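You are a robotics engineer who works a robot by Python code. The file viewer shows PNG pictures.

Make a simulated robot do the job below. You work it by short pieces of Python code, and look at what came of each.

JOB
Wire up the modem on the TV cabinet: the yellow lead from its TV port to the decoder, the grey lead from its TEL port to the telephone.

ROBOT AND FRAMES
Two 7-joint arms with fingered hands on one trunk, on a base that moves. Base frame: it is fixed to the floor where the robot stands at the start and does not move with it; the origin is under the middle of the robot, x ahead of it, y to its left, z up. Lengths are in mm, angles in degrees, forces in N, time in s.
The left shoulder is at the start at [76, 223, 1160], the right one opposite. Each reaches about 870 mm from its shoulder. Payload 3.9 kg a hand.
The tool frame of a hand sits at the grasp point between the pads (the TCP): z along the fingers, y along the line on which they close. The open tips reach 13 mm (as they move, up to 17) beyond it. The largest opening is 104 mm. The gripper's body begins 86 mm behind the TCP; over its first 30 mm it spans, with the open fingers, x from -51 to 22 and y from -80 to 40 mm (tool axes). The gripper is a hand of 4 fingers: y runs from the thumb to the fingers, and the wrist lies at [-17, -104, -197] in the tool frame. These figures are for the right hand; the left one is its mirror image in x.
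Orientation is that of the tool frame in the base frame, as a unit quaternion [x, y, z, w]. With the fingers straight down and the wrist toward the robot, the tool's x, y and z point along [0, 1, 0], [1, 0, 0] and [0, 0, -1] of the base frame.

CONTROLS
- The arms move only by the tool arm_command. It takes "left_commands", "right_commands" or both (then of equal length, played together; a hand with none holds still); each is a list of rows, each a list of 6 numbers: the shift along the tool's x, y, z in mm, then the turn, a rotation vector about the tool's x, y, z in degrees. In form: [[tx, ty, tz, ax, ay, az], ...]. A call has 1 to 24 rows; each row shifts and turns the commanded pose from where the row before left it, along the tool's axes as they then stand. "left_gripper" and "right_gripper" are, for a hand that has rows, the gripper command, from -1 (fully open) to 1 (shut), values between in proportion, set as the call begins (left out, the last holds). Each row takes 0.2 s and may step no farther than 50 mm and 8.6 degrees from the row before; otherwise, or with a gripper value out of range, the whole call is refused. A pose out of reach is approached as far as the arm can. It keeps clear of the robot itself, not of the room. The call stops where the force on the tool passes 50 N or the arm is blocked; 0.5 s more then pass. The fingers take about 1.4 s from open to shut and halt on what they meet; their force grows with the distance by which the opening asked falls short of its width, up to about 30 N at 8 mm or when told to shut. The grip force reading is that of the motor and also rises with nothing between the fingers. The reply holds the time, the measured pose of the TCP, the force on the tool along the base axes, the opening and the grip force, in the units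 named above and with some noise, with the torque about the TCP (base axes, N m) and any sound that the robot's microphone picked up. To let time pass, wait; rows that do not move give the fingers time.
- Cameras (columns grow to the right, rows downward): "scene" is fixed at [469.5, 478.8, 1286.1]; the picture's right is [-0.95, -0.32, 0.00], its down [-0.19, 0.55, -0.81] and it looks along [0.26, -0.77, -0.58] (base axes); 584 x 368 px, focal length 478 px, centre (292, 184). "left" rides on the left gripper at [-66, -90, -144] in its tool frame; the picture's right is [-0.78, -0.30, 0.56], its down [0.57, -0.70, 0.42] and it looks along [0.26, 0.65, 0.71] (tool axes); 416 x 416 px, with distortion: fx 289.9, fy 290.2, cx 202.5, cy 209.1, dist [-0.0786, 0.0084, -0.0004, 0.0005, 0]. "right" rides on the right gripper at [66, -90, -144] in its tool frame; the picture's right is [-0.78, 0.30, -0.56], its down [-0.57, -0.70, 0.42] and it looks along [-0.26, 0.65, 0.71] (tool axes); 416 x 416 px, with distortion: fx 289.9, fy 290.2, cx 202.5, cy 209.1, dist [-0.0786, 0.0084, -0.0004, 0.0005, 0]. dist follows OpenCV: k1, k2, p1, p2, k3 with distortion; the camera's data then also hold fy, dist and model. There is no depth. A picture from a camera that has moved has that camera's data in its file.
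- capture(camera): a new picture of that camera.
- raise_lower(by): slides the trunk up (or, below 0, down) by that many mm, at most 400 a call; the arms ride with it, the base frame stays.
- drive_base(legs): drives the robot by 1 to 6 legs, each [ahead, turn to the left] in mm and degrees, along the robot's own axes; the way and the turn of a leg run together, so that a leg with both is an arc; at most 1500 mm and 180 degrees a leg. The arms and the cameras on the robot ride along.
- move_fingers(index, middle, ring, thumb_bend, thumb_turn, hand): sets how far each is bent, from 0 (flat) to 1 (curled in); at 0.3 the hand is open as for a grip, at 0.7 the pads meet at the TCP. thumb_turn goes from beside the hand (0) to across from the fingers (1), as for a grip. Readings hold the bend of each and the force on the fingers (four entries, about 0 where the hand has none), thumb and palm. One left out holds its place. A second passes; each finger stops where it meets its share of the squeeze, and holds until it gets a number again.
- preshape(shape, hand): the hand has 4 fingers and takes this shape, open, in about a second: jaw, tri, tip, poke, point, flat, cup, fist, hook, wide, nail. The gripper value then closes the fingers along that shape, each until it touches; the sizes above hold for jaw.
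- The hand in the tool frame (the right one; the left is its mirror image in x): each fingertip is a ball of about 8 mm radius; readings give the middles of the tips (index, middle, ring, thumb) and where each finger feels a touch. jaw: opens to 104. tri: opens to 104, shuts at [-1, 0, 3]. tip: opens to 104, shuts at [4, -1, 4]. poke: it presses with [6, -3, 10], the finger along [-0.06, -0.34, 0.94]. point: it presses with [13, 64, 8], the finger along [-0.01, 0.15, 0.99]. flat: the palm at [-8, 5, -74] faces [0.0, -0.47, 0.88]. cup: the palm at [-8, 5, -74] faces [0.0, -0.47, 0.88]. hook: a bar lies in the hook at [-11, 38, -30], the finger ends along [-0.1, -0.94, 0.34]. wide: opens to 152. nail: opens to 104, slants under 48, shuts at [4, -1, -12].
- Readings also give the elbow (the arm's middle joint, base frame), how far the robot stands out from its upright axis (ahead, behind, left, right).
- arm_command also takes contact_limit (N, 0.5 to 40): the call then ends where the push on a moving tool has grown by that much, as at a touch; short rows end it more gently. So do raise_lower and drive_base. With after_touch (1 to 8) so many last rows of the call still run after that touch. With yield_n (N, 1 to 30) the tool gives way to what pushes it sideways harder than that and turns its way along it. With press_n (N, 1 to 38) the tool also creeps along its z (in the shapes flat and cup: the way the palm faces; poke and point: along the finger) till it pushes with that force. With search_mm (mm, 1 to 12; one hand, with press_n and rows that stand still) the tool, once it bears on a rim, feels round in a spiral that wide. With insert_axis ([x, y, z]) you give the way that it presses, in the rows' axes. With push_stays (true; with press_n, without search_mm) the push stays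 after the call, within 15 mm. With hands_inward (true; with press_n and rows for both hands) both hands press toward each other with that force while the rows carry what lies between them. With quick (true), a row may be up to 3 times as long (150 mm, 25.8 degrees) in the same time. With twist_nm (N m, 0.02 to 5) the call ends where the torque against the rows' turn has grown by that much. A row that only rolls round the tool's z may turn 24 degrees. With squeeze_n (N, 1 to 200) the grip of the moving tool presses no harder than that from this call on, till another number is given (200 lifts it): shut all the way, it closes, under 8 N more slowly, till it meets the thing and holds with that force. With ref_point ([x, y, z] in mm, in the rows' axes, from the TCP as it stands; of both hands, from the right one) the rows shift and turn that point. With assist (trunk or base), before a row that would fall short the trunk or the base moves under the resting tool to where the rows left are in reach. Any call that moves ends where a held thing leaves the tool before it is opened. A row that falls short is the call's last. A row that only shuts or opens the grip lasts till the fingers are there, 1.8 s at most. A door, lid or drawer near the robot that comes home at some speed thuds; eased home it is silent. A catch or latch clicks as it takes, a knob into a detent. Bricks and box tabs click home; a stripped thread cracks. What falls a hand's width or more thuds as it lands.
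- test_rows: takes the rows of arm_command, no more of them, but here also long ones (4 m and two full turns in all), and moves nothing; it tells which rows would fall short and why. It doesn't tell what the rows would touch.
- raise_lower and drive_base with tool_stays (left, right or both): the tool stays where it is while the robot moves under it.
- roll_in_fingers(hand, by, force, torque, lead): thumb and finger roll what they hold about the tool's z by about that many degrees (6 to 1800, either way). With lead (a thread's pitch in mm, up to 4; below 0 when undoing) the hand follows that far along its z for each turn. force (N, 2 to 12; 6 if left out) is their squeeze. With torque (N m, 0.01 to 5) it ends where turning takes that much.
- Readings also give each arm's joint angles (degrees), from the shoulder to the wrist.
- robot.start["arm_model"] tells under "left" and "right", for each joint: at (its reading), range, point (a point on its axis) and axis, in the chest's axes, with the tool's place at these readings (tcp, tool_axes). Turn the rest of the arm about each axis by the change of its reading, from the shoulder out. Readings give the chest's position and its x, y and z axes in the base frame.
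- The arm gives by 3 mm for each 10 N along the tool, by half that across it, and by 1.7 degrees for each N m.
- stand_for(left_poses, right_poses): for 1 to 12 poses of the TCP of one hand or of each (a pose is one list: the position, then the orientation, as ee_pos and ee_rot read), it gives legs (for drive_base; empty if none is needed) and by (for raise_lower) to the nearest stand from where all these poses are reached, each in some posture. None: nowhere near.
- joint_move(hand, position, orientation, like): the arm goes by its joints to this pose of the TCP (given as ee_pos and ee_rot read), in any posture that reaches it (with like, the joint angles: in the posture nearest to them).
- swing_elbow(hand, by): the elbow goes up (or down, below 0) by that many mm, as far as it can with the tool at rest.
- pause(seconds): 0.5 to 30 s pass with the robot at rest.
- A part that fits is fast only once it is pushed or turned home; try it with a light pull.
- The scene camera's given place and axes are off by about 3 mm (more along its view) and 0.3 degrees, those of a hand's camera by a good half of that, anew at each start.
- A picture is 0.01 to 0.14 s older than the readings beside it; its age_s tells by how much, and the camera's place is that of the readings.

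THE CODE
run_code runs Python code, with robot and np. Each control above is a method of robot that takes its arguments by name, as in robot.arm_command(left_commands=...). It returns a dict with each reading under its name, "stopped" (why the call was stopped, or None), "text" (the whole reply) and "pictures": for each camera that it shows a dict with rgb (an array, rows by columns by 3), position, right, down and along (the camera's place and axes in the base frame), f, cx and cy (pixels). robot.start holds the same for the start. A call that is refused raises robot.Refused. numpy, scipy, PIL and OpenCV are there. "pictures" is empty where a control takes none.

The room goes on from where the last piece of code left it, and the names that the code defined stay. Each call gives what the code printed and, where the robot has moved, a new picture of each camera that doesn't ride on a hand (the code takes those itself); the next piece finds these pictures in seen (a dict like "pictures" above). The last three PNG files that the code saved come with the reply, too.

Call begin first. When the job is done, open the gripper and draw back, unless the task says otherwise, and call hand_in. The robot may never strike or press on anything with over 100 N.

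Request:
begin()

```text
The code runs in /workdir/runs/start0.
clock: 0.0
left_ee_pos: [434.7, 50.7, 941.0]
left_ee_rot: [0.707, 0.707, 0.0, 0.0]
left_force: [0.5, 0.2, -0.2]
left_torque: [0.0, 0.01, 0.0]
left_opening: 103.5
left_grip_force: 0.1
left_shape: jaw
left_bend: [0.3, 0.3, 0.3, 0.3, 0.98]
left_finger forces: [0.0, 0.0, 0.0, 0.0, 0.1, 0.0]
left_fingertips: [[-11.8, 58.1, 3.1], [11.0, 60.5, 3.9], [35.3, 60.0, 0.3], [-0.4, -60.3, 1.1]]
left_joint angles: [16.0, 10.6, -42.5, 134.7, -9.5, -113.0, 43.6]
left_elbow: [174.9, 251.7, 886.3]
right_ee_pos: [393.5, -316.8, 923.5]
right_ee_rot: [0.706, 0.708, 0.002, -0.001]
right_force: [-0.6, 0.0, 0.0]
right_torque: [0.01, 0.02, 0.0]
right_opening: 103.7
right_grip_force: 0.2
right_shape: jaw
right_bend: [0.3, 0.3, 0.3, 0.3, 0.98]
right_finger forces: [0.0, 0.0, 0.1, 0.0, 0.1, 0.0]
right_fingertips: [[11.8, 59.1, 3.3], [-10.7, 59.7, 4.2], [-34.4, 59.0, 0.2], [-0.1, -59.9, 0.7]]
right_joint angles: [3.4, 146.7, -43.9, 143.8, -16.9, -10.5, 144.6]
right_elbow: [80.0, -402.2, 1392.8]
trunk travel left (down, up): [-612.0, 328.0]
robot x, y, heading: [-0.6, 1.3, 0.2]
stands out: [512.0, 235.0, 330.0, 476.0]
chest position: [0.1, 0.2, 1158.7]
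chest axes: [[1.0, 0.0, -0.0001], [0.0, 1.0, 0.0001], [0.0001, -0.0001, 1.0]]
at 0 s; pictures: scene
```

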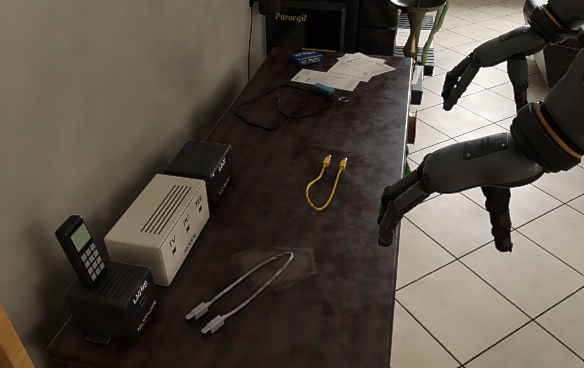

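```python
from PIL import Image
import cv2, json
print(robot.start.keys())
print(robot.start['arm_model'])
def save(pic,name,scale=2,crop=None):
    a=pic['rgb'] if isinstance(pic,dict) else pic
    a=np.asarray(a)
    if crop: a=a[crop[1]:crop[3],crop[0]:crop[2]]
    a=cv2.resize(a,None,fx=scale,fy=scale,interpolation=cv2.INTER_CUBIC)
    Image.fromarray(a).save(name)
sc=robot.start['pictures']['scene']
print({k:v for k,v in sc.items() if k!='rgb'})
save(sc,'s.png',4,(30,120,370,368))
l=robot.capture(camera='left'); r=robot.capture(camera='right')
print(l['text'])
print({k:v for k,v in l['pictures']['left'].items() if k!='rgb'})
save(l['pictures']['left'],'l.png');save(r['pictures']['right'],'r.png')
```

```text
dict_keys(['stopped', 'text', 'clock', 'left_ee_pos', 'left_ee_rot', 'left_force', 'left_torque', 'left_opening', 'left_grip_force', 'left_shape', 'left_bend', 'left_finger forces', 'left_fingertips', 'left_joint angles', 'left_elbow', 'right_ee_pos', 'right_ee_rot', 'right_force', 'right_torque', 'right_opening', 'right_grip_force', 'right_shape', 'right_bend', 'right_finger forces', 'right_fingertips', 'right_joint angles', 'right_elbow', 'trunk travel left (down, up)', 'robot x, y, heading', 'stands out', 'chest position', 'chest axes', 'pictures', 'arm_model'])
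{'left': {'at': [15.98, 10.58, -42.47, 134.7, -9.51, -113.03, 43.63], 'range': [[-66.0, 170.0], [-23.0, 147.0], [-147.0, 147.0], [2.0, 144.0], [-164.0, 164.0], [-115.0, 115.0], [-172.0, 172.0]], 'point': [[69.9, 153.7, 0.1], [75.5, 222.9, 0.8], [99.3, 237.9, -81.3], [175.1, 251.2, -270.8], [227.7, 170.4, -211.6], [330.3, 67.9, -20.7], [363.4, 67.8, -64.6]], 'axis': [[0.0, -0.9554, -0.2954], [0.9613, -0.0813, 0.2631], [-0.2736, -0.1722, 0.9463], [-0.6724, -0.6693, -0.3162], [-0.2965, 0.6349, -0.7135], [-0.551, -0.7239, -0.4152], [-0.6019, 0.0002, 0.7986]], 'slides': [False, False, False, False, False, False, False], 'tcp': [434.8, 51.0, -217.3], 'tool_axes': [[0.0, 1.0, -0.0002], [1.0, 0.0, 0.0001], [0.0001, -0.0002, -1.0]]}, 'right': {'at': [3.43, 146.68, -43.9, 143.81, -16.92, -10.46, 144.6], 'range': [[-66.0, 170.0], [-23.0, 147.0], [-147.0, 147.0], [2.0, 144.0], [-164.0, 164.0], [-115.0, 115.0], [-172.0, 172.0]], 'point': [[69.9, -153.4, 0.1], [71.1, -222.9, 0.1], [67.8, -270.6, 72.5], [82.4, -398.7, 231.4], [151.6, -410.1, 142.6], [289.9, -334.7, -38.2], [323.0, -334.4, -82.0]], 'axis': [[0.0, -0.9553, 0.2956], [-0.9982, -0.0177, -0.0573], [-0.0382, -0.5496, 0.8346], [0.6589, 0.6141, 0.4345], [0.4744, 0.1091, -0.8735], [0.4604, 0.815, 0.3519], [0.6027, 0.004, -0.7979]], 'slides': [False, False, False, False, False, False, False], 'tcp': [394.5, -317.0, -234.5], 'tool_axes': [[-0.0023, 1.0, 0.0033], [1.0, 0.0023, 0.0011], [0.0011, 0.0033, -1.0]]}}
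{'position': array([ 469.5,  478.8, 1286.1]), 'right': array([-0.9479, -0.3187,  0.    ]), 'down': array([-0.1862,  0.5537, -0.8116]), 'along': array([ 0.2587, -0.7693, -0.5842]), 'f': 477.8, 'cx': 292.0, 'cy': 184.0, 'age_s': 0.026}
taken
{'position': array([ 345.4,  -15.6, 1085.2]), 'right': array([-0.2956, -0.7756, -0.5578]), 'down': array([-0.7009,  0.5728, -0.4249]), 'along': array([ 0.649 ,  0.2653, -0.713 ]), 'f': 289.9, 'cx': 202.5, 'cy': 209.1, 'fy': 290.2, 'dist': array([-0.0786,  0.0084, -0.0004,  0.0005,  0.    ]), 'model': 'radial', 'age_s': 0.047}
at 0 s; pictures: s.png, l.png, r.png
```

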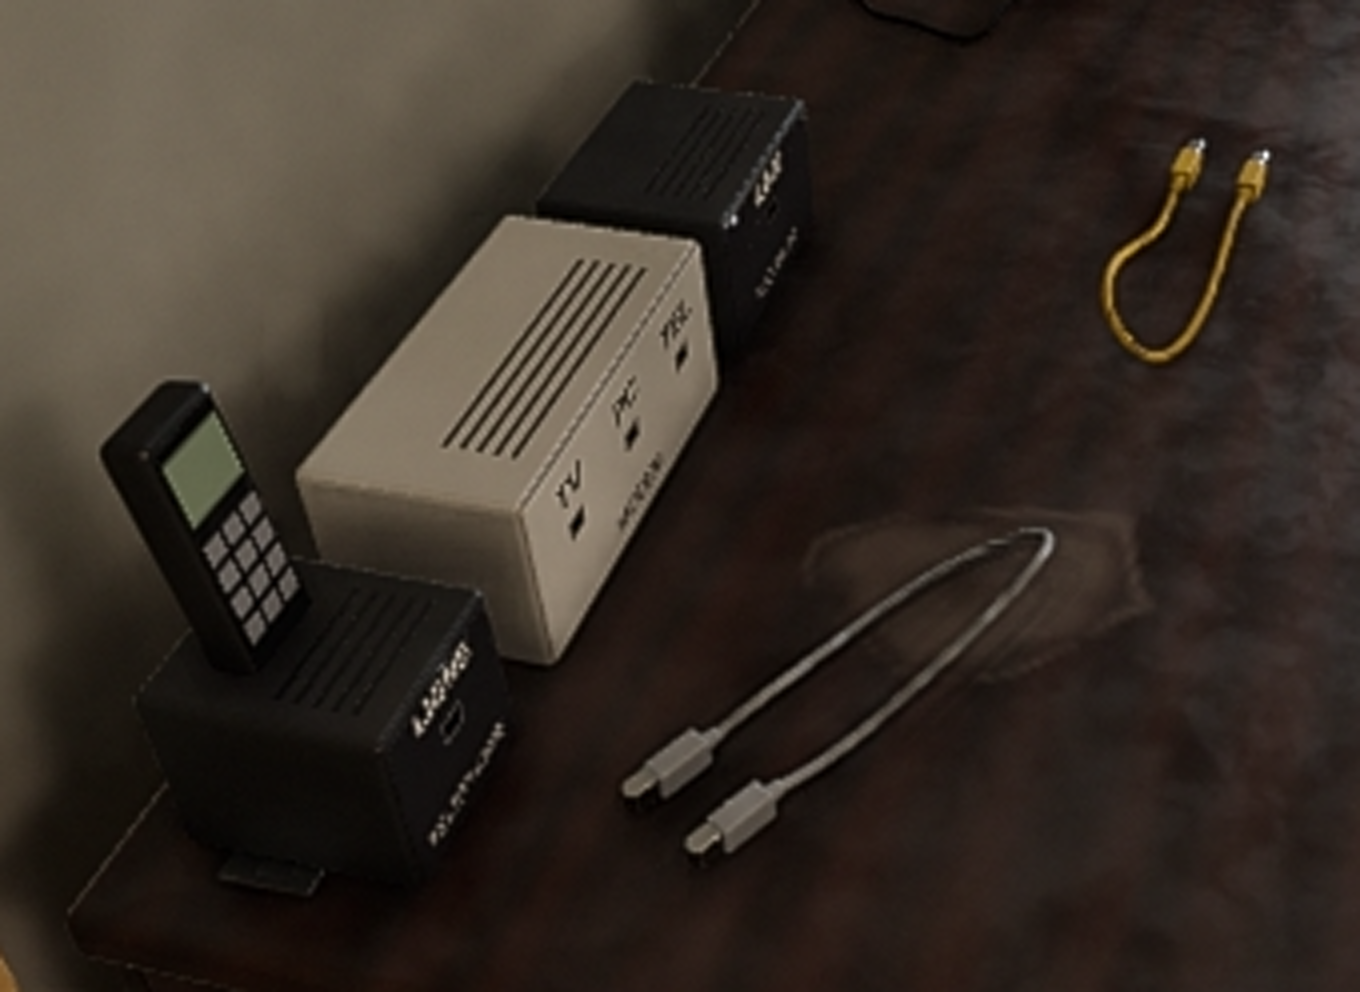

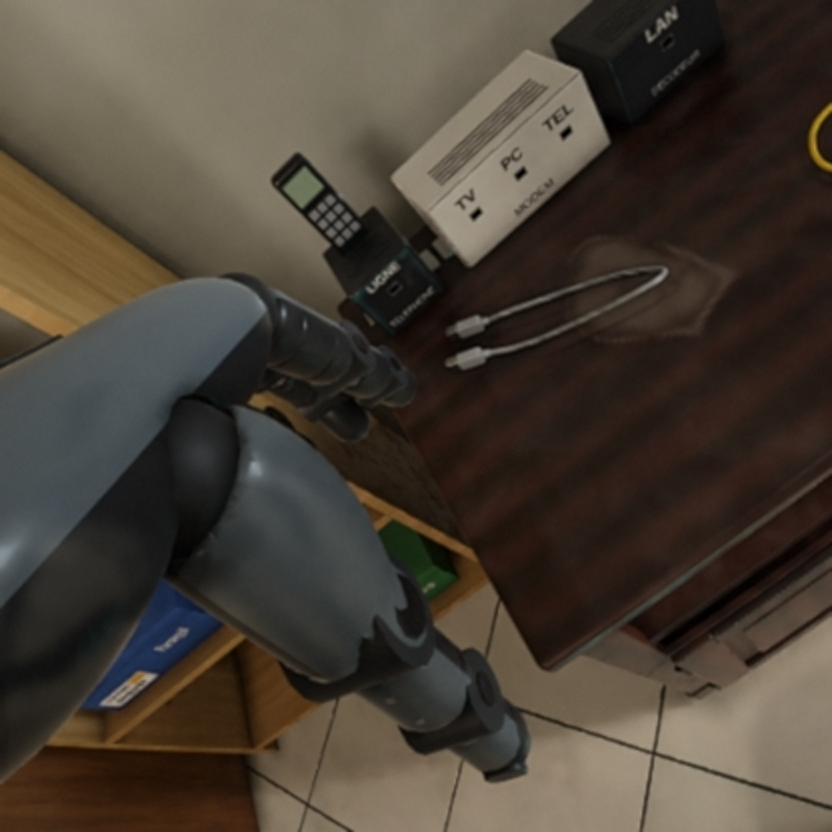

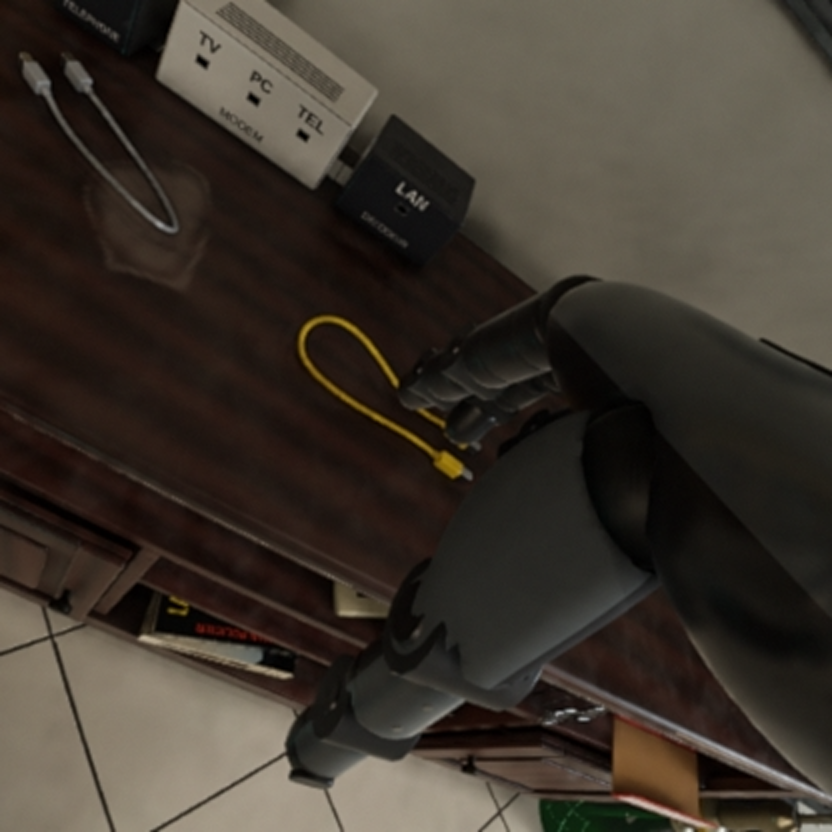

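```python
from scipy.spatial.transform import Rotation as Rot
from scipy.optimize import least_squares
np.set_printoptions(precision=1,suppress=True,linewidth=160)
def ray(p,u,v):
    if 'dist' in p:
        K=np.array([[p['f'],0,p['cx']],[0,p['fy'],p['cy']],[0,0,1.]])
        x,y=cv2.undistortPoints(np.array([[[u,v]]],float),K,np.array(p['dist'],float))[0,0]
    else:
        x,y=(u-p['cx'])/p['f'],(v-p['cy'])/p['f']
    d=np.array(p['right'])*x+np.array(p['down'])*y+np.array(p['along'])
    return np.array(p['position'],float),d/np.linalg.norm(d)
def proj(p,X):
    X=np.atleast_2d(np.array(X,float))-np.array(p['position'])
    z=X@p['along'];x=X@p['right']/z;y=X@p['down']/z
    if 'dist' in p:
        k1,k2,p1,p2,k3=p['dist'];r2=x*x+y*y;f=1+k1*r2+k2*r2*r2+k3*r2**3
        x,y=x*f+2*p1*x*y+p2*(r2+2*x*x),y*f+p1*(r2+2*y*y)+2*p2*x*y
        out=np.c_[p['cx']+p['f']*x,p['cy']+p['fy']*y]
    else: out=np.c_[p['cx']+p['f']*x,p['cy']+p['f']*y]
    return out if len(out)>1 else out[0]
def tri(*obs):
    A=np.zeros((3,3));b=np.zeros(3)
    for p,u,v in obs:
        o,d=ray(p,u,v);M=np.eye(3)-np.outer(d,d);A+=M;b+=M@o
    X=np.linalg.solve(A,b)
    return X,[float(np.round(np.linalg.norm(proj(p,X)-[u,v]),1)) for p,u,v in obs]
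def onz(p,u,v,z):
    o,d=ray(p,u,v);return o+d*(z-o[2])/d[2]
def onplane(p,u,v,P,n):
    o,d=ray(p,u,v);n=np.array(n,float);return o+d*((np.array(P)-o)@n)/(d@n)
L0=l['pictures']['left'];R0=r['pictures']['right']
def S(u,v): return (sc,30+(u+.5)/4-.5,120+(v+.5)/4-.5)
def LL(u,v): return (L0,(u+.5)/2-.5,(v+.5)/2-.5)
def RR(u,v): return (R0,(u+.5)/2-.5,(v+.5)/2-.5)
print('TV',tri(S(577,524),LL(475,213),RR(203,61)))
print('PC',tri(S(632,435),LL(520,173),RR(254,98)))
print('TEL',tri(S(682,357),LL(566,132),RR(303,134)))
print('LAN',tri(S(771,210),LL(668,42),RR(403,209)))
print('LIGNE',tri(S(452,722),LL(395,288)))
print('modem bl',tri(S(553,664),LL(470,267),RR(157,78)))
print('modem br',tri(S(718,386),LL(610,143),RR(314,189)))
print('g1',tri(S(682,762),LL(472,326),RR(79,78)))
print('g2',tri(S(743,815),LL(472,358),RR(36,78)))
print('y2',tri(S(1252,183),RR(449,465)))
print('y loop',tri(S(1155,358),RR(310,325)))
print('g loop',tri(S(1045,535),LL(665,271),RR(174,230)))
print('phone top',tri(S(205,385),LL(299,155)))
```

```text
TV (array([859.6, -33.4, 707.6]), [1.7, 1.9, 0.5])
PC (array([864.9, -93.1, 707.9]), [1.5, 1.9, 0.6])
TEL (array([ 870.1, -152.6,  707.9]), [1.7, 2.1, 0.5])
LAN (array([ 884.5, -283.4,  706.5]), [1.5, 2.1, 0.5])
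LIGNE (array([850.9,  78.9, 705.2]), [1.5, 1.1])
modem bl (array([857.5,   4.4, 657.5]), [1.1, 1.4, 0.6])
modem br (array([ 876.1, -191.2,  657.5]), [1.4, 1.6, 0.3])
g1 (array([776.9,  37.4, 661.6]), [1.0, 1.7, 1.2])
g2 (array([740.5,  54.3, 662.3]), [0.8, 1.7, 1.6])
y2 (array([ 659.3, -462.3,  657.2]), [0.7, 0.8])
y loop (array([ 668.8, -268.3,  677.5]), [4.8, 5.4])
g loop (array([ 678.5, -128.7,  671.1]), [2.5, 1.6, 1.1])
phone top (array([930.2,  68.7, 847.9]), [2.3, 1.8])
at 0 s; pictures: none, as the robot has not moved
```

```python
print('front-left corner',onz(*LL(548,670),656), 'front', onz(*LL(830,467),656), onz(*RR(0,405),656), onz(*RR(400,596),656),onz(*RR(830,812),656))
print('scene front', onz(sc,390,366,656), onz(sc,411,62,656))
print('back', onz(*S(70,912),656), onz(*S(745,10),656),onz(*RR(530,292),656))
print('modem top', tri(S(522,503),LL(427,211)), tri(S(700,238),LL(581,71),RR(351,128)), tri(S(297,472),LL(391,177)))
AM=robot.start['arm_model']
def fk(hand,q,full=False):
    m=AM[hand];R=np.eye(3);t=np.zeros(3);pts=[];axs=[]
    for i in range(7):
        a=np.array(m['axis'][i]);a=a/np.linalg.norm(a);p=np.array(m['point'][i])
        pts.append(R@p+t);axs.append(R@a)
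        Ri=Rot.from_rotvec(a*np.radians(q[i]-m['at'][i])).as_matrix()
        t=t+R@(p-Ri@p);R=R@Ri
    P=R@np.array(m['tcp'])+t;RT=R@np.array(m['tool_axes']).T
    return (P,RT,np.array(pts),np.array(axs)) if full else (P,RT)
for h in('left','right'):
    print(h,fk(h,AM[h]['at']))
rr=robot.preshape(shape='tip',hand='right');print(rr['text'])
```

```text
front-left corner [454.8 118.  656. ] front [ 477.4 -116.9  656. ] [ 470.6 -132.6  656. ] [ 512.2 -459.5  656. ] [  563.  -1163.8   656. ]
scene front [464.8  38.8 656. ] [  586.8 -1176.1   656. ]
back [967.  174.5 656. ] [1040.1 -560.5  656. ] [1016.9 -500.5  656. ]
modem top (array([857.7,   1.9, 750. ]), [1.0, 0.8]) (array([ 874.1, -191. ,  749.5]), [0.7, 2.2, 1.3]) (array([958.5,  13.3, 748.5]), [1.3, 1.1])
left (array([ 434.8,   51. , -217.3]), array([[ 0.,  1.,  0.],
       [ 1.,  0., -0.],
       [-0.,  0., -1.]]))
right (array([ 394.5, -317. , -234.5]), array([[-0.,  1.,  0.],
       [ 1.,  0.,  0.],
       [ 0.,  0., -1.]]))
clock: 0.9
left_ee_pos: [434.6, 50.7, 941.0]
left_ee_rot: [0.707, 0.707, 0.0, 0.0]
left_force: [0.2, -0.3, 0.6]
left_torque: [0.0, -0.01, -0.05]
left_opening: 103.5
left_grip_force: 0.0
left_shape: jaw
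left_bend: [0.3, 0.3, 0.3, 0.3, 0.98]
left_finger forces: [0.0, 0.0, 0.1, 0.0, 0.0, 0.0]
left_fingertips: [[-11.8, 58.1, 3.1], [11.0, 60.5, 3.9], [35.3, 60.0, 0.3], [-0.4, -60.3, 1.1]]
left_joint angles: [16.0, 10.6, -42.5, 134.7, -9.5, -113.0, 43.6]
left_elbow: [174.9, 251.7, 886.3]
right_ee_pos: [393.5, -316.8, 923.6]
right_ee_rot: [0.706, 0.708, 0.002, -0.001]
right_force: [0.1, 0.5, 0.0]
right_torque: [0.01, 0.0, 0.02]
right_opening: 98.2
right_grip_force: 0.0
right_shape: tip
right_bend: [0.32, 0.9, 0.93, 0.3, 0.98]
right_finger forces: [0.0, 0.0, 0.0, 0.0, 0.0, 0.0]
right_fingertips: [[12.0, 57.8, 3.5], [-11.2, -3.2, -41.1], [-29.6, -7.3, -51.0], [-0.1, -59.9, 0.7]]
right_joint angles: [3.5, 146.7, -43.9, 143.8, -16.9, -10.5, 144.6]
right_elbow: [80.0, -402.2, 1392.8]
trunk travel left (down, up): [-612.0, 328.0]
robot x, y, heading: [-0.6, 1.3, 0.2]
stands out: [512.0, 235.0, 330.0, 476.0]
chest position: [0.1, 0.2, 1158.7]
chest axes: [[1.0, 0.0, -0.0001], [0.0, 1.0, 0.0001], [0.0001, -0.0001, 1.0]]
at 1 s; pictures: scene
```

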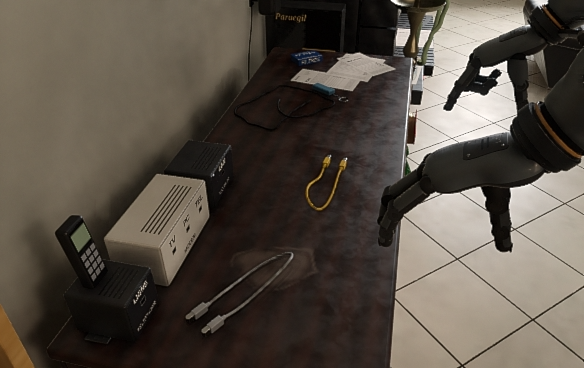

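```python
st=dict(rr)
def upd(r):
    global st
    for k,v in r.items():
        if k not in('pictures',): st[k]=v
    return r
def pose(h):
    return np.array(st[h+'_ee_pos'],float),Rot.from_quat(st[h+'_ee_rot']).as_matrix()
def brief(r,h):
    print(f"t={r['clock']} stop={r['stopped']} pos={np.array(r[h+'_ee_pos'])} F={np.array(r[h+'_force'])} T={r[h+'_torque']} open={r[h+'_opening']} gf={r[h+'_grip_force']} ff={r[h+'_finger forces']} q={r[h+'_joint angles']}")
    known=('clock','left_','right_','trunk travel','robot x','stands out','chest ')
    for ln in r['text'].split('\n'):
        if not ln.startswith(known): print('   >>',ln)
def rows_between(P0,R0,P1,R1,step=30,astep=6,n=None):
    rv=Rot.from_matrix(R0.T@R1).as_rotvec()
    if n is None: n=max(1,int(np.ceil(max(np.linalg.norm(P1-P0)/step,np.degrees(np.linalg.norm(rv))/astep))))
    rows=[];Rc=R0.copy()
    for i in range(n):
        d=Rc.T@((P1-P0)/n)
        rows.append([float(x) for x in list(d)+list(np.degrees(rv)/n)])
        Rc=Rc@Rot.from_rotvec(rv/n).as_matrix()
    return rows
def goto(h,P=None,R=None,step=30,astep=6,quiet=False,n=None,**kw):
    P0,R0=pose(h)
    P=P0 if P is None else np.array(P,float);R=R0 if R is None else R
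    rows=rows_between(P0,R0,P,R,step,astep,n)
    if 'grip' in kw: kw[h+'_gripper']=kw.pop('grip')
    for i in range(0,len(rows),24):
        r=upd(robot.arm_command(**{h+'_commands':rows[i:i+24]},**kw))
        if r['stopped']: break
    if not quiet or r['stopped']:
        brief(r,h);P2,R2=pose(h)
        print('   err',P2-P,np.round(np.degrees(Rot.from_matrix(R.T@R2).magnitude()),1))
    return r
def test(h,P,R):
    P0,R0=pose(h)
    rows=rows_between(P0,R0,np.array(P,float),R,n=12)
    return robot.test_rows(**{h+'_commands':rows})['text']
def cap(c):
    return robot.capture(camera=c)['pictures'][c]
def Rz(a): return Rot.from_euler('z',a,degrees=True).as_matrix()
def Ry(a): return Rot.from_euler('y',a,degrees=True).as_matrix()
def Rx(a): return Rot.from_euler('x',a,degrees=True).as_matrix()
def gripR(h,yaw,pitch):
    # nose of the plug along yaw, fingers lean forward by pitch
    B=np.array([[1,0,0],[0,-1,0],[0,0,-1.]]).T if h=='right' else np.array([[-1,0,0],[0,1,0],[0,0,-1.]]).T
    return Rz(yaw)@Ry(-pitch)@B
def ik(h,P,R,base=(0,0,0),cz=1158.7,n=30,seed=0,q0=None):
    Rb=Rz(base[2]);Pc=Rb.T@(np.array(P)-[base[0],base[1],cz]);Rc=Rb.T@R
    rg=np.array(AM[h]['range']);rng=np.random.default_rng(seed);out=[]
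    mid=rg.mean(1);half=(rg[:,1]-rg[:,0])/2
    for i in range(n):
        s=np.array(q0) if (q0 is not None and i==0) else mid+half*rng.uniform(-.8,.8,7)
        def f(q):
            p,r=fk(h,q);return np.r_[(p-Pc),300*Rot.from_matrix(Rc.T@r).as_rotvec(),2*((q-mid)/half)**3]
        o=least_squares(f,np.clip(s,rg[:,0]+.1,rg[:,1]-.1),bounds=(rg[:,0],rg[:,1]),max_nfev=60)
        if np.linalg.norm(o.fun[:6])<1.5:
            m=np.min(np.minimum(o.x-rg[:,0],rg[:,1]-o.x))
            if not any(np.abs(o.x-x[1]).max()<8 for x in out):
                pts=fk(h,o.x,True)[2]@Rb.T+[base[0],base[1],cz]
                out.append((m,o.x,pts[3],pts[5]))
    return sorted(out,key=lambda x:-x[0])
for name,h,P,yaw in [('LIGNE','left',(830,77,707),5),('TEL','left',(850,-155,707),5),('g1','left',(777,37,665),55),('LIGNE','right',(830,77,707),5),('TEL','right',(850,-155,707),5),('g1','right',(777,37,665),55),('y','left',(660,-462,665),-90),('y','right',(660,-462,665),-90),('LAN','right',(865,-285,707),5),('LAN','left',(865,-285,707),5)]:
    print(name,h)
    for o in ik(h,P,gripR(h,yaw,15),base=(150,0,0),cz=1100,n=8)[:3]: print('  ',round(o[0]),o[1],o[2],o[3])
```

```text
LIGNE left
   20 [ 62.5  -0.1 -63.6  34.6  26.2 -95.5 148.2] [482.2 146.7 970.8] [772.3 -32.8 892.6]
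   19 [ 60.3  -4.1 -51.7  30.5  13.1 -95.  144.3] [473.5 132.3 964.3] [772.2 -32.8 892.6]
   12 [  78.8    0.5  -92.7   14.1 -116.2   83.8  -44. ] [ 503.2  127.7 1032.1] [772.1 -32.9 892.6]
TEL left
g1 left
LIGNE right
TEL right
   36 [  80.6   20.4 -102.1   38.1 -111.4   75.   -45.5] [ 525.7 -221.6 1061.5] [774.2 -56.8 892.5]
   24 [ 47.2   3.6 -34.   46.5  -8.4 -90.8 125.5] [ 455.3 -191.1  919. ] [774.1 -56.8 892.4]
   23 [ 53.6  15.3 -58.6  53.   18.1 -92.2 136.6] [ 477.7 -233.8  946.3] [774.1 -56.8 892.4]
g1 right
   39 [ 50.9  16.3 -77.3  72.4  13.9 -73.3 120.8] [ 463.9 -240.9  928.1] [653.   41.9 850.4]
   38 [  83.4   15.1 -106.5   60.1 -125.9   56.4  -54.2] [ 525.5 -192.6 1066.3] [653.1  42.  850.5]
   26 [ 34.7   3.4 -52.2  66.8  -9.2 -73.4 102. ] [ 403.1 -197.9  870. ] [653.   42.  850.4]
y left
y right
   25 [ 69.9   2.3 108.8  55.7  69.8  89.  -39. ] [ 505.3 -205.6  996.6] [ 764.4 -395.1  850.5]
   20 [ 62.6  47.3 -98.7  30.  -80.8  95.3  -1.6] [ 471.2 -371.4 1025.8] [ 764.4 -395.1  850.5]
   10 [ 60.5   3.9  90.5  29.9 -90.9 -97.4 162.1] [ 488.5 -226.1  962.9] [ 764.4 -394.9  850.5]
LAN right
   40 [  77.    35.1 -100.4   42.4 -113.9   67.5  -53. ] [ 515.7 -297.  1067.3] [ 789.2 -186.8  892.5]
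   32 [ 42.1   9.1 -16.4  48.3 -18.1 -82.3 111.5] [ 446.2 -231.2  906.9] [ 789.1 -186.8  892.4]
   30 [ 50.   29.5 -56.9  57.5  21.2 -84.6 129.9] [ 466.7 -307.5  953.3] [ 789.1 -186.8  892.4]
LAN left
at 1 s; pictures: none, as the robot has not moved
```

```python
r=upd(robot.drive_base(legs=[[130,0]]));print(r['text'])
r=upd(robot.preshape(shape='tip',hand='left'))
L1=cap('left');R1=cap('right');save(L1,'l.png');save(R1,'r.png')
```

```text
clock: 2.6
left_ee_pos: [566.3, 48.7, 940.1]
left_ee_rot: [0.708, 0.706, -0.001, 0.0]
left_force: [0.0, 0.1, -0.3]
left_torque: [-0.02, 0.01, 0.03]
left_opening: 103.5
left_grip_force: 0.1
left_shape: jaw
left_bend: [0.3, 0.3, 0.3, 0.3, 0.98]
left_finger forces: [0.0, 0.0, 0.0, 0.0, 0.0, 0.0]
left_fingertips: [[-11.8, 58.1, 3.1], [11.0, 60.5, 3.9], [35.3, 60.0, 0.3], [-0.4, -60.3, 1.1]]
left_joint angles: [16.0, 10.6, -42.5, 134.7, -9.5, -113.0, 43.6]
left_elbow: [305.0, 251.6, 886.6]
right_ee_pos: [527.0, -318.3, 923.6]
right_ee_rot: [0.707, 0.707, 0.001, -0.001]
right_force: [0.1, 0.3, 0.5]
right_torque: [-0.02, 0.05, -0.01]
right_opening: 98.4
right_grip_force: 0.2
right_shape: tip
right_bend: [0.32, 0.93, 0.95, 0.3, 0.98]
right_finger forces: [0.0, 0.0, 0.1, 0.0, 0.0, 0.1]
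right_fingertips: [[12.0, 57.8, 3.5], [-11.0, -2.9, -45.7], [-30.2, -6.7, -54.0], [-0.1, -59.9, 0.7]]
right_joint angles: [3.4, 146.7, -43.9, 143.8, -16.9, -10.5, 144.6]
right_elbow: [211.6, -397.9, 1389.0]
trunk travel left (down, up): [-612.0, 328.0]
robot x, y, heading: [130.0, 0.8, -0.1]
stands out: [513.0, 235.0, 330.0, 476.0]
chest position: [132.6, -2.2, 1157.8]
chest axes: [[1.0, -0.0015, -0.0015], [0.0015, 1.0, 0.0002], [0.0015, -0.0002, 1.0]]
at 3 s; pictures: scene, l.png, r.png
```

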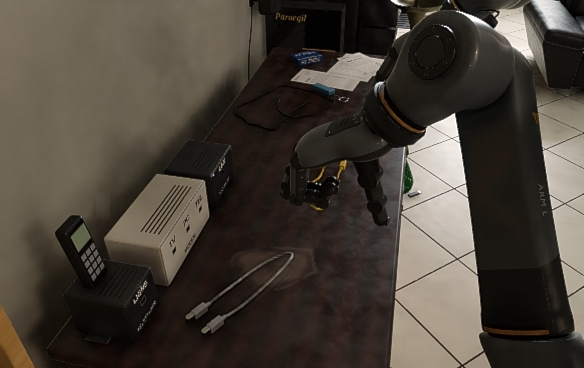

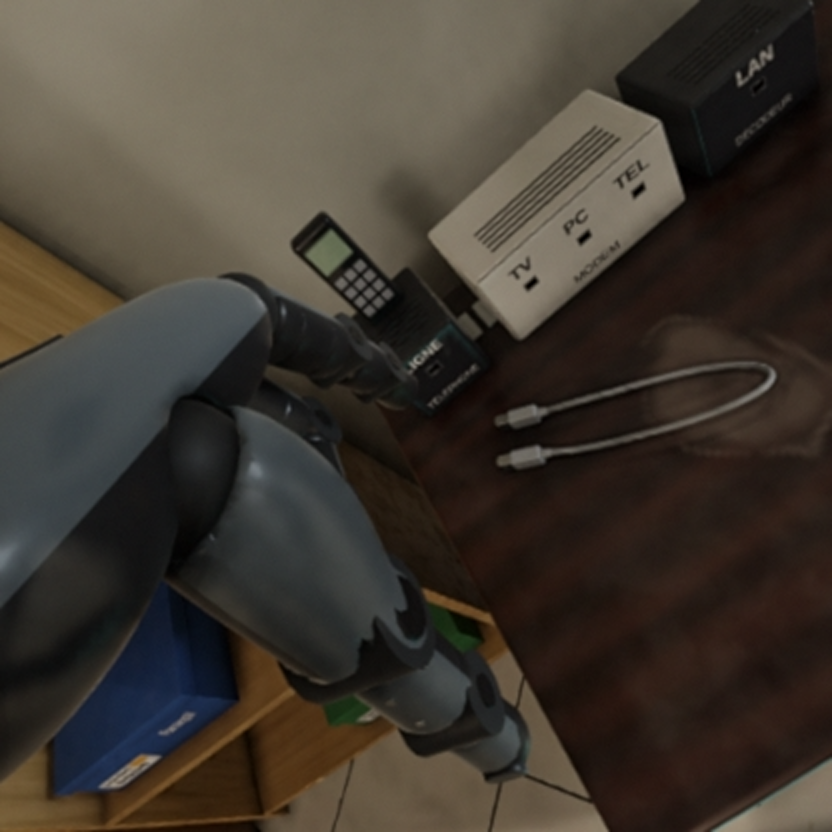

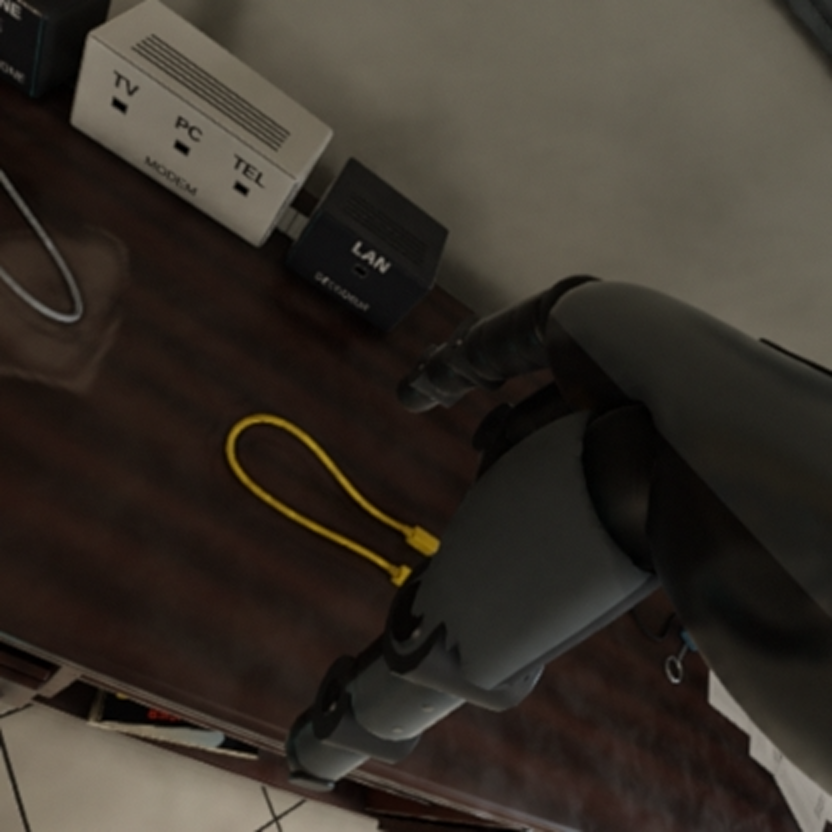

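```python
Rdef=np.array([[0,1,0],[1,0,0],[0,0,-1.]]).T
print(test('left',(725,95,715),Rdef))
goto('left',(700,95,800),Rdef)
L2=cap('left')
goto('left',(725,95,715),Rdef)
L3=cap('left');save(L3,'l.png')
def zoom(p,X,name,half=40,scale=8,gamma=0.6):
    u,v=proj(p,X);u0=int(round(u))-half;v0=int(round(v))-half
    a=np.asarray(p['rgb']);pad=np.pad(a,((200,200),(200,200),(0,0)))
    c=pad[v0+200:v0+200+2*half,u0+200:u0+200+2*half]
    c=(255*(c/255.)**gamma).astype(np.uint8)
    c=cv2.resize(c,None,fx=scale,fy=scale,interpolation=cv2.INTER_CUBIC)
    if name: Image.fromarray(c).save(name);print(name,'origin',u0,v0,'scale',scale)
    p['_z']=(u0,v0,scale)
    return c
def Z(p,u,v,z=None):
    u0,v0,s=z or p['_z'];return (p,u0+(u+.5)/s-.5,v0+(v+.5)/s-.5)
_=zoom(L3,(765,52,662),'z1.png',50,9)
_=zoom(L3,(851,79,705),'z2.png',40,9)
```

```text
every row is in reach
left fingertips at the last pose, as now bent (base frame): [[783.0, 84.0, 712.0], [722.0, 107.0, 759.0], [718.0, 126.0, 765.0], [665.0, 96.0, 714.0]]
t=5.4 stop=None pos=[700.5  96.9 799.2] F=[ 0.2 -0.2  0.1] T=[-0.03, -0.02, 0.03] open=97.9 gf=0.0 ff=[0.0, 0.0, 0.0, 0.0, 0.0, 0.0] q=[15.5, 15.9, -32.8, 105.3, -1.2, -79.7, 40.3]
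   >> left joints allow a turn about the tool's z of: [230.0, -80.0]
   err [ 0.5  1.9 -0.8] 0.2
t=6.5 stop=None pos=[723.6  94.  714.4] F=[-0.6 -0.1  0.3] T=[-0.03, 0.0, -0.03] open=97.9 gf=0.1 ff=[0.0, 0.0, 0.1, 0.0, 0.1, 0.1] q=[16.4, 14.5, -35.4, 89.1, -3.3, -65.2, 43.5]
   >> left joints allow a turn about the tool's z of: [130.0, -70.0]
   err [-1.4 -1.  -0.6] 0.2
z1.png origin 217 164 scale 9
z2.png origin 141 104 scale 9
at 6 s; pictures: scene, l.png, z1.png, z2.png
```

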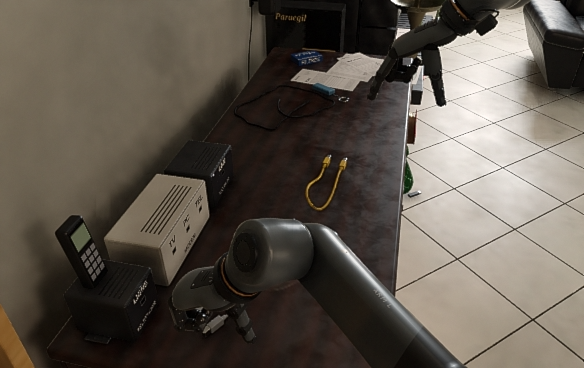

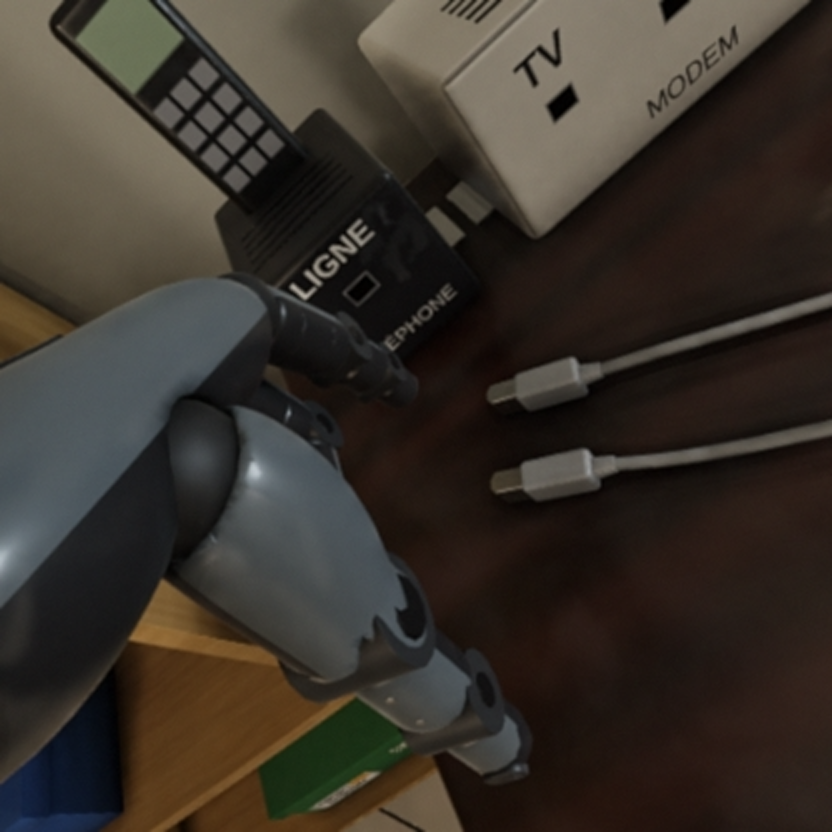

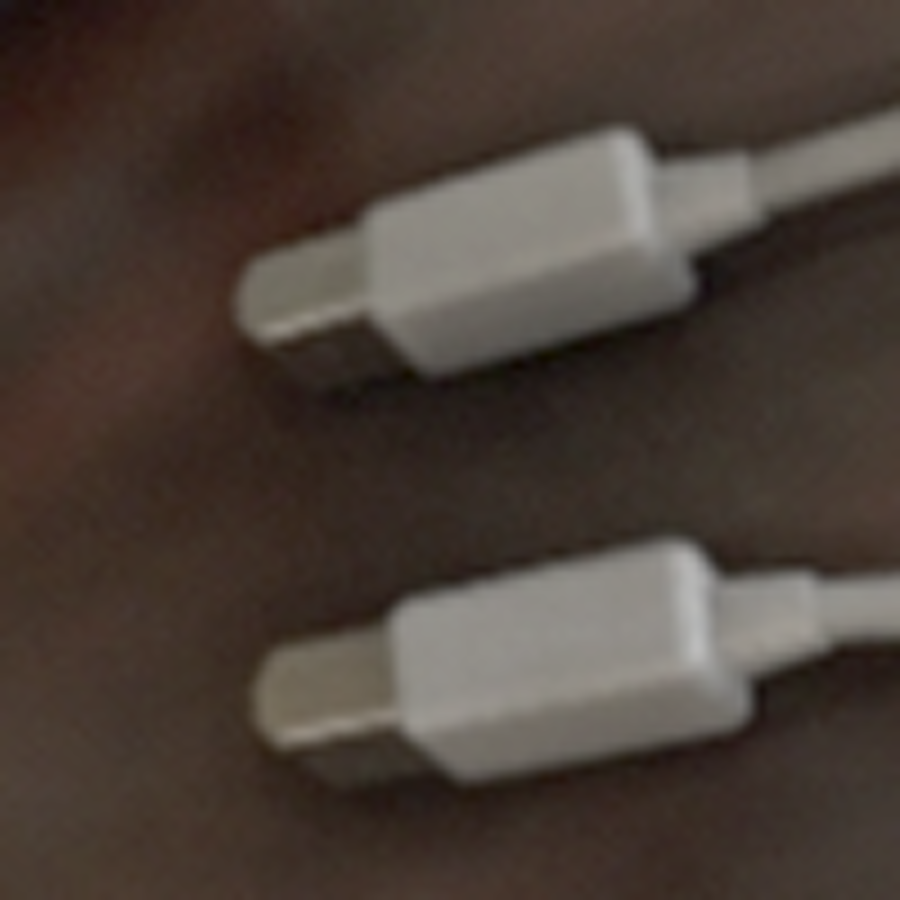

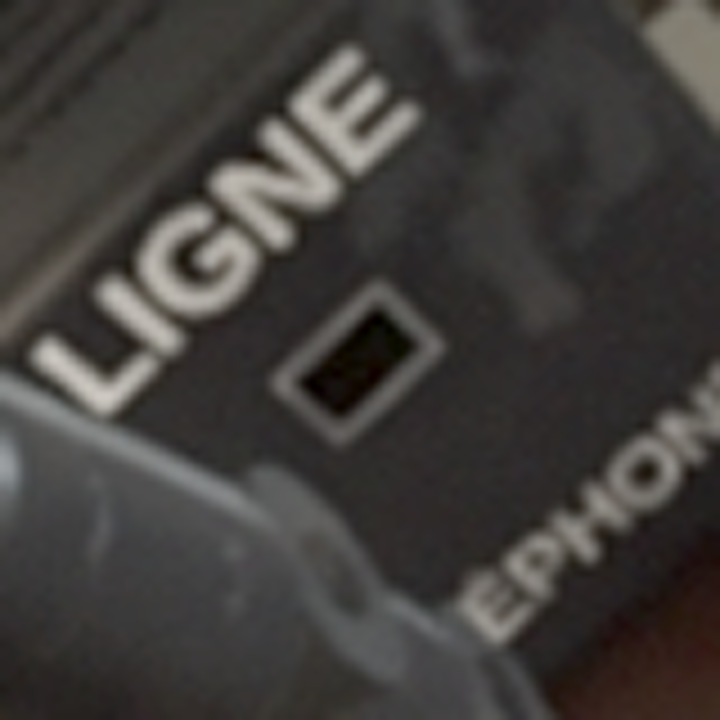

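```python
def cap(c):
    p=robot.capture(camera=c)['pictures'][c]
    if c!='scene': p['tool']=pose(c)
    p['name']=c
    return p
L3['tool']=pose('left');L3['name']='left'
goto('left',(700,60,760),Ry(-25)@Rdef,quiet=True)
goto('left',(745,40,735),Ry(-25)@Rdef)
L4=cap('left');save(L4,'l4.png')
goto('left',(750,-50,735),Rz(-5)@Ry(-25)@Rdef)
L5=cap('left');save(L5,'l5.png')
goto('left',(735,130,740),Rz(-25)@Ry(5)@Rdef)
L6=cap('left');save(L6,'l6.png')
```

```text
t=8.7 stop=None pos=[744.5  40.4 733.1] F=[-0.3 -0.5 -0.3] T=[-0.01, 0.0, 0.0] open=97.9 gf=0.0 ff=[0.1, 0.1, 0.1, 0.1, 0.0, 0.0] q=[12.8, 12.9, -43.6, 82.7, -40.1, -46.3, 72.0]
   >> left joints allow a turn about the tool's z of: [360.0, -40.0]
   err [-0.5  0.4 -1.9] 0.4
t=10.1 stop=None pos=[750.2 -52.9 735.5] F=[0.  0.5 0.1] T=[-0.02, -0.01, 0.0] open=97.9 gf=0.1 ff=[0.0, 0.0, 0.0, 0.0, 0.1, 0.1] q=[25.8, 10.2, -56.8, 73.5, -35.0, -50.3, 80.2]
   >> left joints allow a turn about the tool's z of: [160.0, -40.0]
   err [ 0.2 -2.9  0.5] 0.3
t=12.0 stop=None pos=[736.7 131.5 739.9] F=[0.6 0.3 0.9] T=[0.02, -0.04, 0.01] open=97.9 gf=0.0 ff=[0.1, 0.0, 0.0, 0.0, 0.0, 0.1] q=[33.5, 42.7, -52.3, 94.6, 37.7, -54.4, 29.4]
   >> left joints allow a turn about the tool's z of: [90.0, -130.0]
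   err [ 1.7  1.5 -0.1] 0.4
at 12 s; pictures: scene, l4.png, l5.png, l6.png
```

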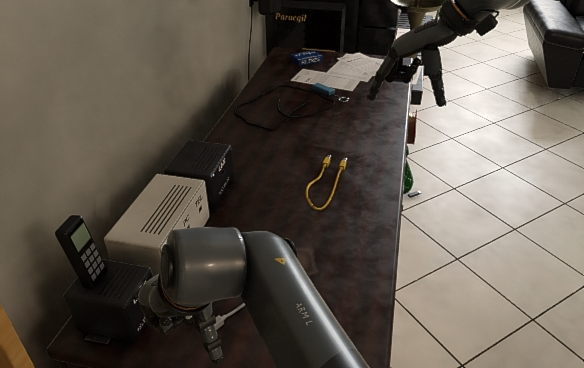

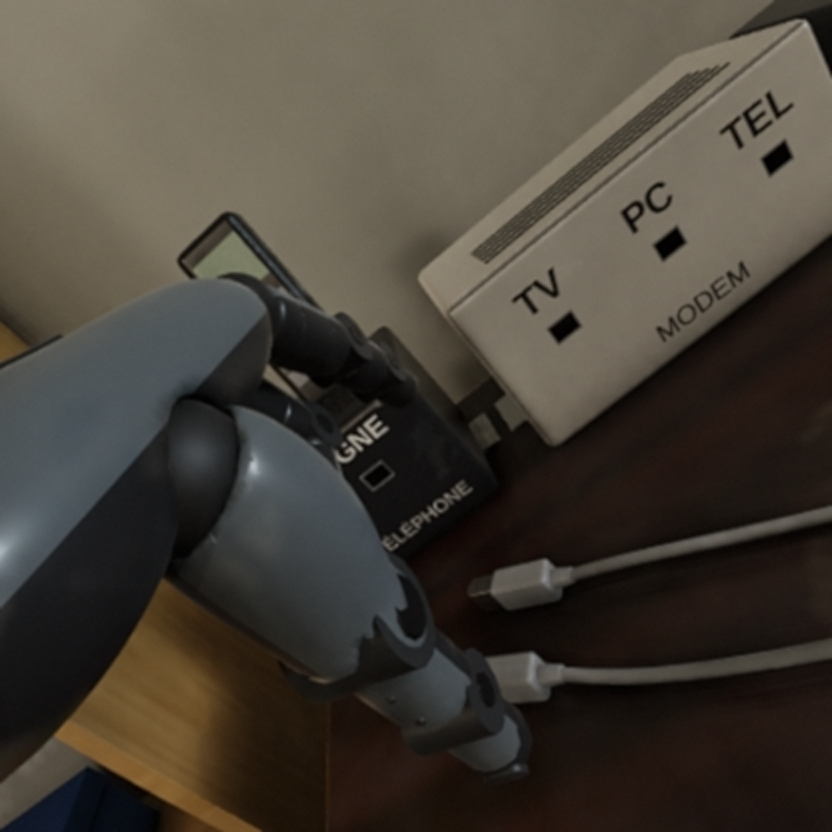

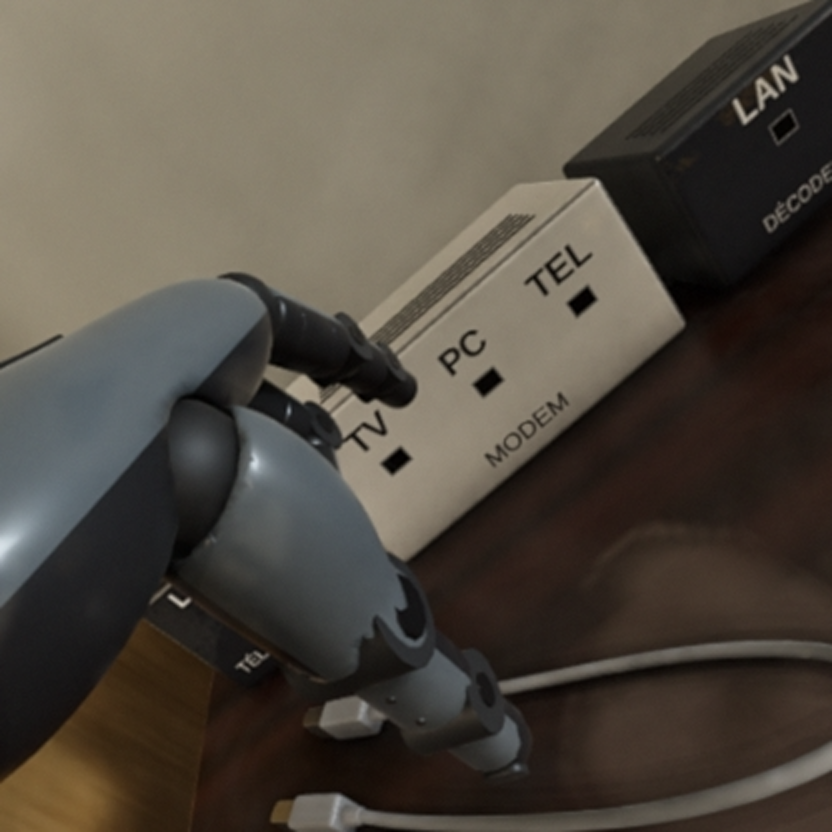

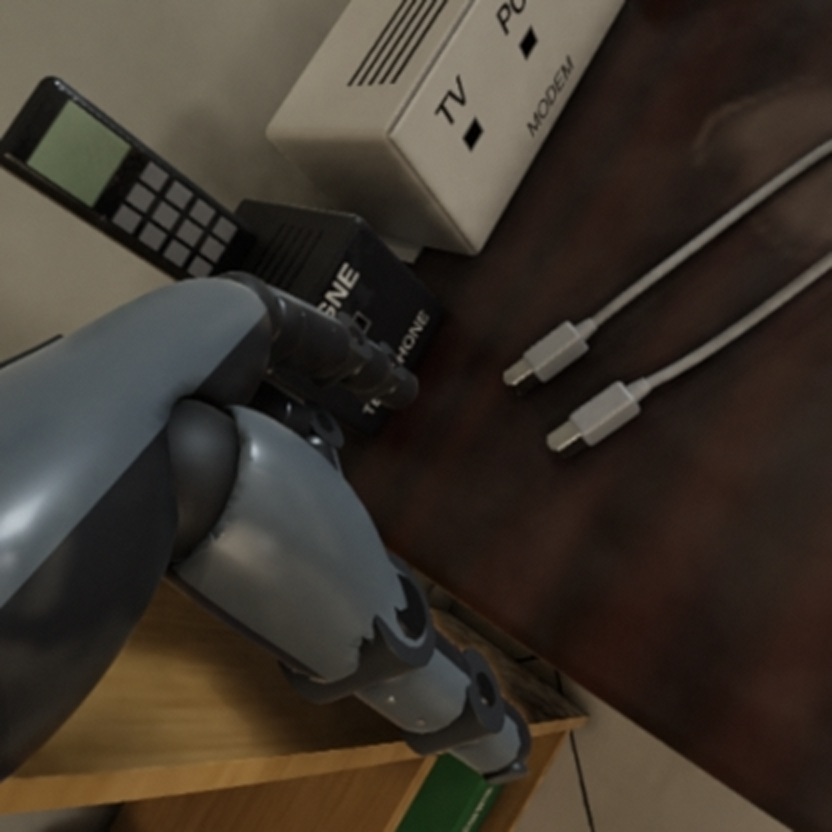

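```python
YAW=5.2
nI=Rz(YAW)@[1,0,0];tI=Rz(YAW)@[0,1,0];up=np.array([0,0,1.])
ports=dict(TV=np.array([859.6,-33.4,707.6]),PC=np.array([864.9,-93.1,707.9]),TEL=np.array([870.1,-152.6,707.9]),LAN=np.array([884.5,-283.4,706.5]),LIGNE=np.array([850.9,78.9,705.2]))
def rect(p,C,e1,e2,half=16,res=0.1,half2=None):
    half2=half2 or half
    a=np.arange(-half,half+1e-6,res);b=np.arange(-half2,half2+1e-6,res);A,B=np.meshgrid(a,b)
    X=C+A[...,None]*e1+B[...,None]*e2
    uv=proj(p,X.reshape(-1,3)).reshape(len(b),len(a),2).astype(np.float32)
    return cv2.remap(np.asarray(p['rgb']),uv[...,0],uv[...,1],cv2.INTER_CUBIC),a
def findport(p,name):
    C=ports[name];u,v=proj(p,C)
    if not(8<u<p['rgb'].shape[1]-8 and 8<v<p['rgb'].shape[0]-8): return None
    im,a=rect(p,C,-tI,-up,14,0.2);g=im.mean(2).astype(float);A,B=np.meshgrid(a,a)
    from scipy.special import erf
    def box(x,y,w,h,s): return .25*(erf((A-x+w/2)/s)-erf((A-x-w/2)/s))*(erf((B-y+h/2)/s)-erf((B-y-h/2)/s))
    def res(t):
        x,y,w,h,s=t
        M=np.stack([np.ones_like(A),box(x,y,w,h,s),box(x,y,w+3,h+3,s),A,B],-1).reshape(-1,5)
        c=np.linalg.lstsq(M,g.ravel(),rcond=None)[0];return M@c-g.ravel()
    best=min((least_squares(res,[x,y,12,9,1.],bounds=([-6,-6,9,6,.3],[6,6,16,13,4])) for x,y in[(0,0),(2,2),(-2,-2),(2,-2),(-2,2)]),key=lambda o:o.cost)
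    x,y,w,h,s=best.x
    return proj(p,C-tI*x-up*y),best.x,np.sqrt(2*best.cost/g.size),im
views=dict(L0=L0,L1=L1,L2=L2,L3=L3,L4=L4,L5=L5,L6=L6,R0=R0,R1=R1)
obs={};tiles=[]
for vn,p in views.items():
    row=[]
    for n in ports:
        o=findport(p,n)
        if o is None: row.append(np.zeros((141,141,3),np.uint8));continue
        print(vn,n,o[0],o[1],round(o[2],1));obs[vn,n]=o[0];row.append((255*(o[3]/255.)**.6).astype(np.uint8))
    tiles.append(np.vstack(row))
Image.fromarray(np.hstack(tiles)).save('t.png')
```

```text
L0 TV [237.6 106.6] [ 2.5 -2.5 10.9  6.8  2.2] 2.8
L0 PC [259.9  86.4] [ 2.4 -2.6 11.   6.8  2.1] 2.5
L0 TEL [282.6  65.9] [ 2.2 -3.  10.9  6.9  2.1] 2.4
L0 LAN [333.2  20.7] [ 1.4 -3.5 11.7  7.8  2.5] 2.4
L0 LIGNE [196.7 144. ] [ 0.  -3.3 11.6  8.3  2.5] 2.9
L1 TV [265.2 141.4] [ 1.6 -2.8 11.2  6.8  2. ] 2.7
L1 PC [291.7 118.3] [ 1.3 -3.2 11.   6.8  1.9] 2.7
L1 TEL [318.8  94.8] [ 0.9 -3.9 11.1  6.9  1.9] 2.5
L1 LAN [378.8  42.8] [-0.4 -3.9 12.2  7.4  2.2] 2.4
L1 LIGNE [216.8 183.7] [-0.5 -2.6 11.8  8.4  2.4] 3.6
L2 TV [301.  104.5] [ 2.3 -0.6 11.2  7.1  1. ] 2.5
L2 PC [344.6  66.5] [ 2.  -0.8 11.5  7.4  0.9] 2.0
L2 TEL [388.7  28.1] [ 1.6 -1.5 11.4  7.3  1. ] 1.7
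L2 LIGNE [221.9 173.8] [-0.4 -0.6 12.1  8.1  1.5] 4.0
L3 TV [280.8  51.2] [ 2.6  0.2 13.1  9.1  1.1] 2.0
L3 LIGNE [180.3 144. ] [-0.6 -0.6 12.1  8.3  1. ] 3.2
L4 TV [281.8 163.3] [ 2.4  0.5 13.1  9.2  1.1] 2.5
L4 PC [334.5 121.4] [ 2.5  0.5 13.1  9.2  1.1] 2.6
L4 TEL [388.1  78.6] [ 2.4  0.2 13.1  9.2  1.1] 2.7
L4 LIGNE [188.1 237.5] [-1.  -0.7 12.1  8.3  1.1] 4.2
L5 TV [197.7 230.1] [ 2.3  1.4 13.3  9.2  1.3] 5.8
L5 PC [243.6 190.7] [ 2.8  1.4 13.2  9.3  1.2] 6.3
L5 TEL [290.6 150.3] [ 3.2  1.  13.1  9.2  1.2] 7.1
L5 LAN [391.5  63. ] [ 3.4  0.2 12.   8.2  1. ] 5.2
L5 LIGNE [125.4 298.5] [ 6.   6.  11.6 13.   3.3] 2.4
L6 TV [236.1  66.8] [ 3.4 -1.3 11.2  7.4  0.9] 1.6
L6 PC [263.8  21.1] [ 3.4 -1.5 11.2  7.4  1. ] 1.8
L6 LIGNE [180.5 171.6] [-3.3  6.   9.  13.   0.5] 10.3
R0 TV [100.7  30.4] [-1.9  1.8 11.2  7.   1.8] 5.3
R0 PC [126.3  49.2] [-1.5  1.7 11.1  7.   1.9] 5.9
R0 TEL [151.   67.3] [-1.   1.4 10.9  6.8  1.8] 7.1
R0 LAN [203.9 104.4] [ 3.8 -4.4 16.   9.5  2.2] 7.2
R1 TV [59.3 52.3] [-1.  -0.9 11.4  7.   1.6] 2.6
R1 PC [90.4 73.4] [-0.6 -1.  11.3  6.9  1.7] 2.2
R1 TEL [120.2  93.9] [-0.2 -1.4 11.4  7.1  1.8] 2.2
R1 LAN [179.7 135.1] [-1.3 -1.4 11.6  7.7  2.3] 2.5
at 12 s; pictures: t.png
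```

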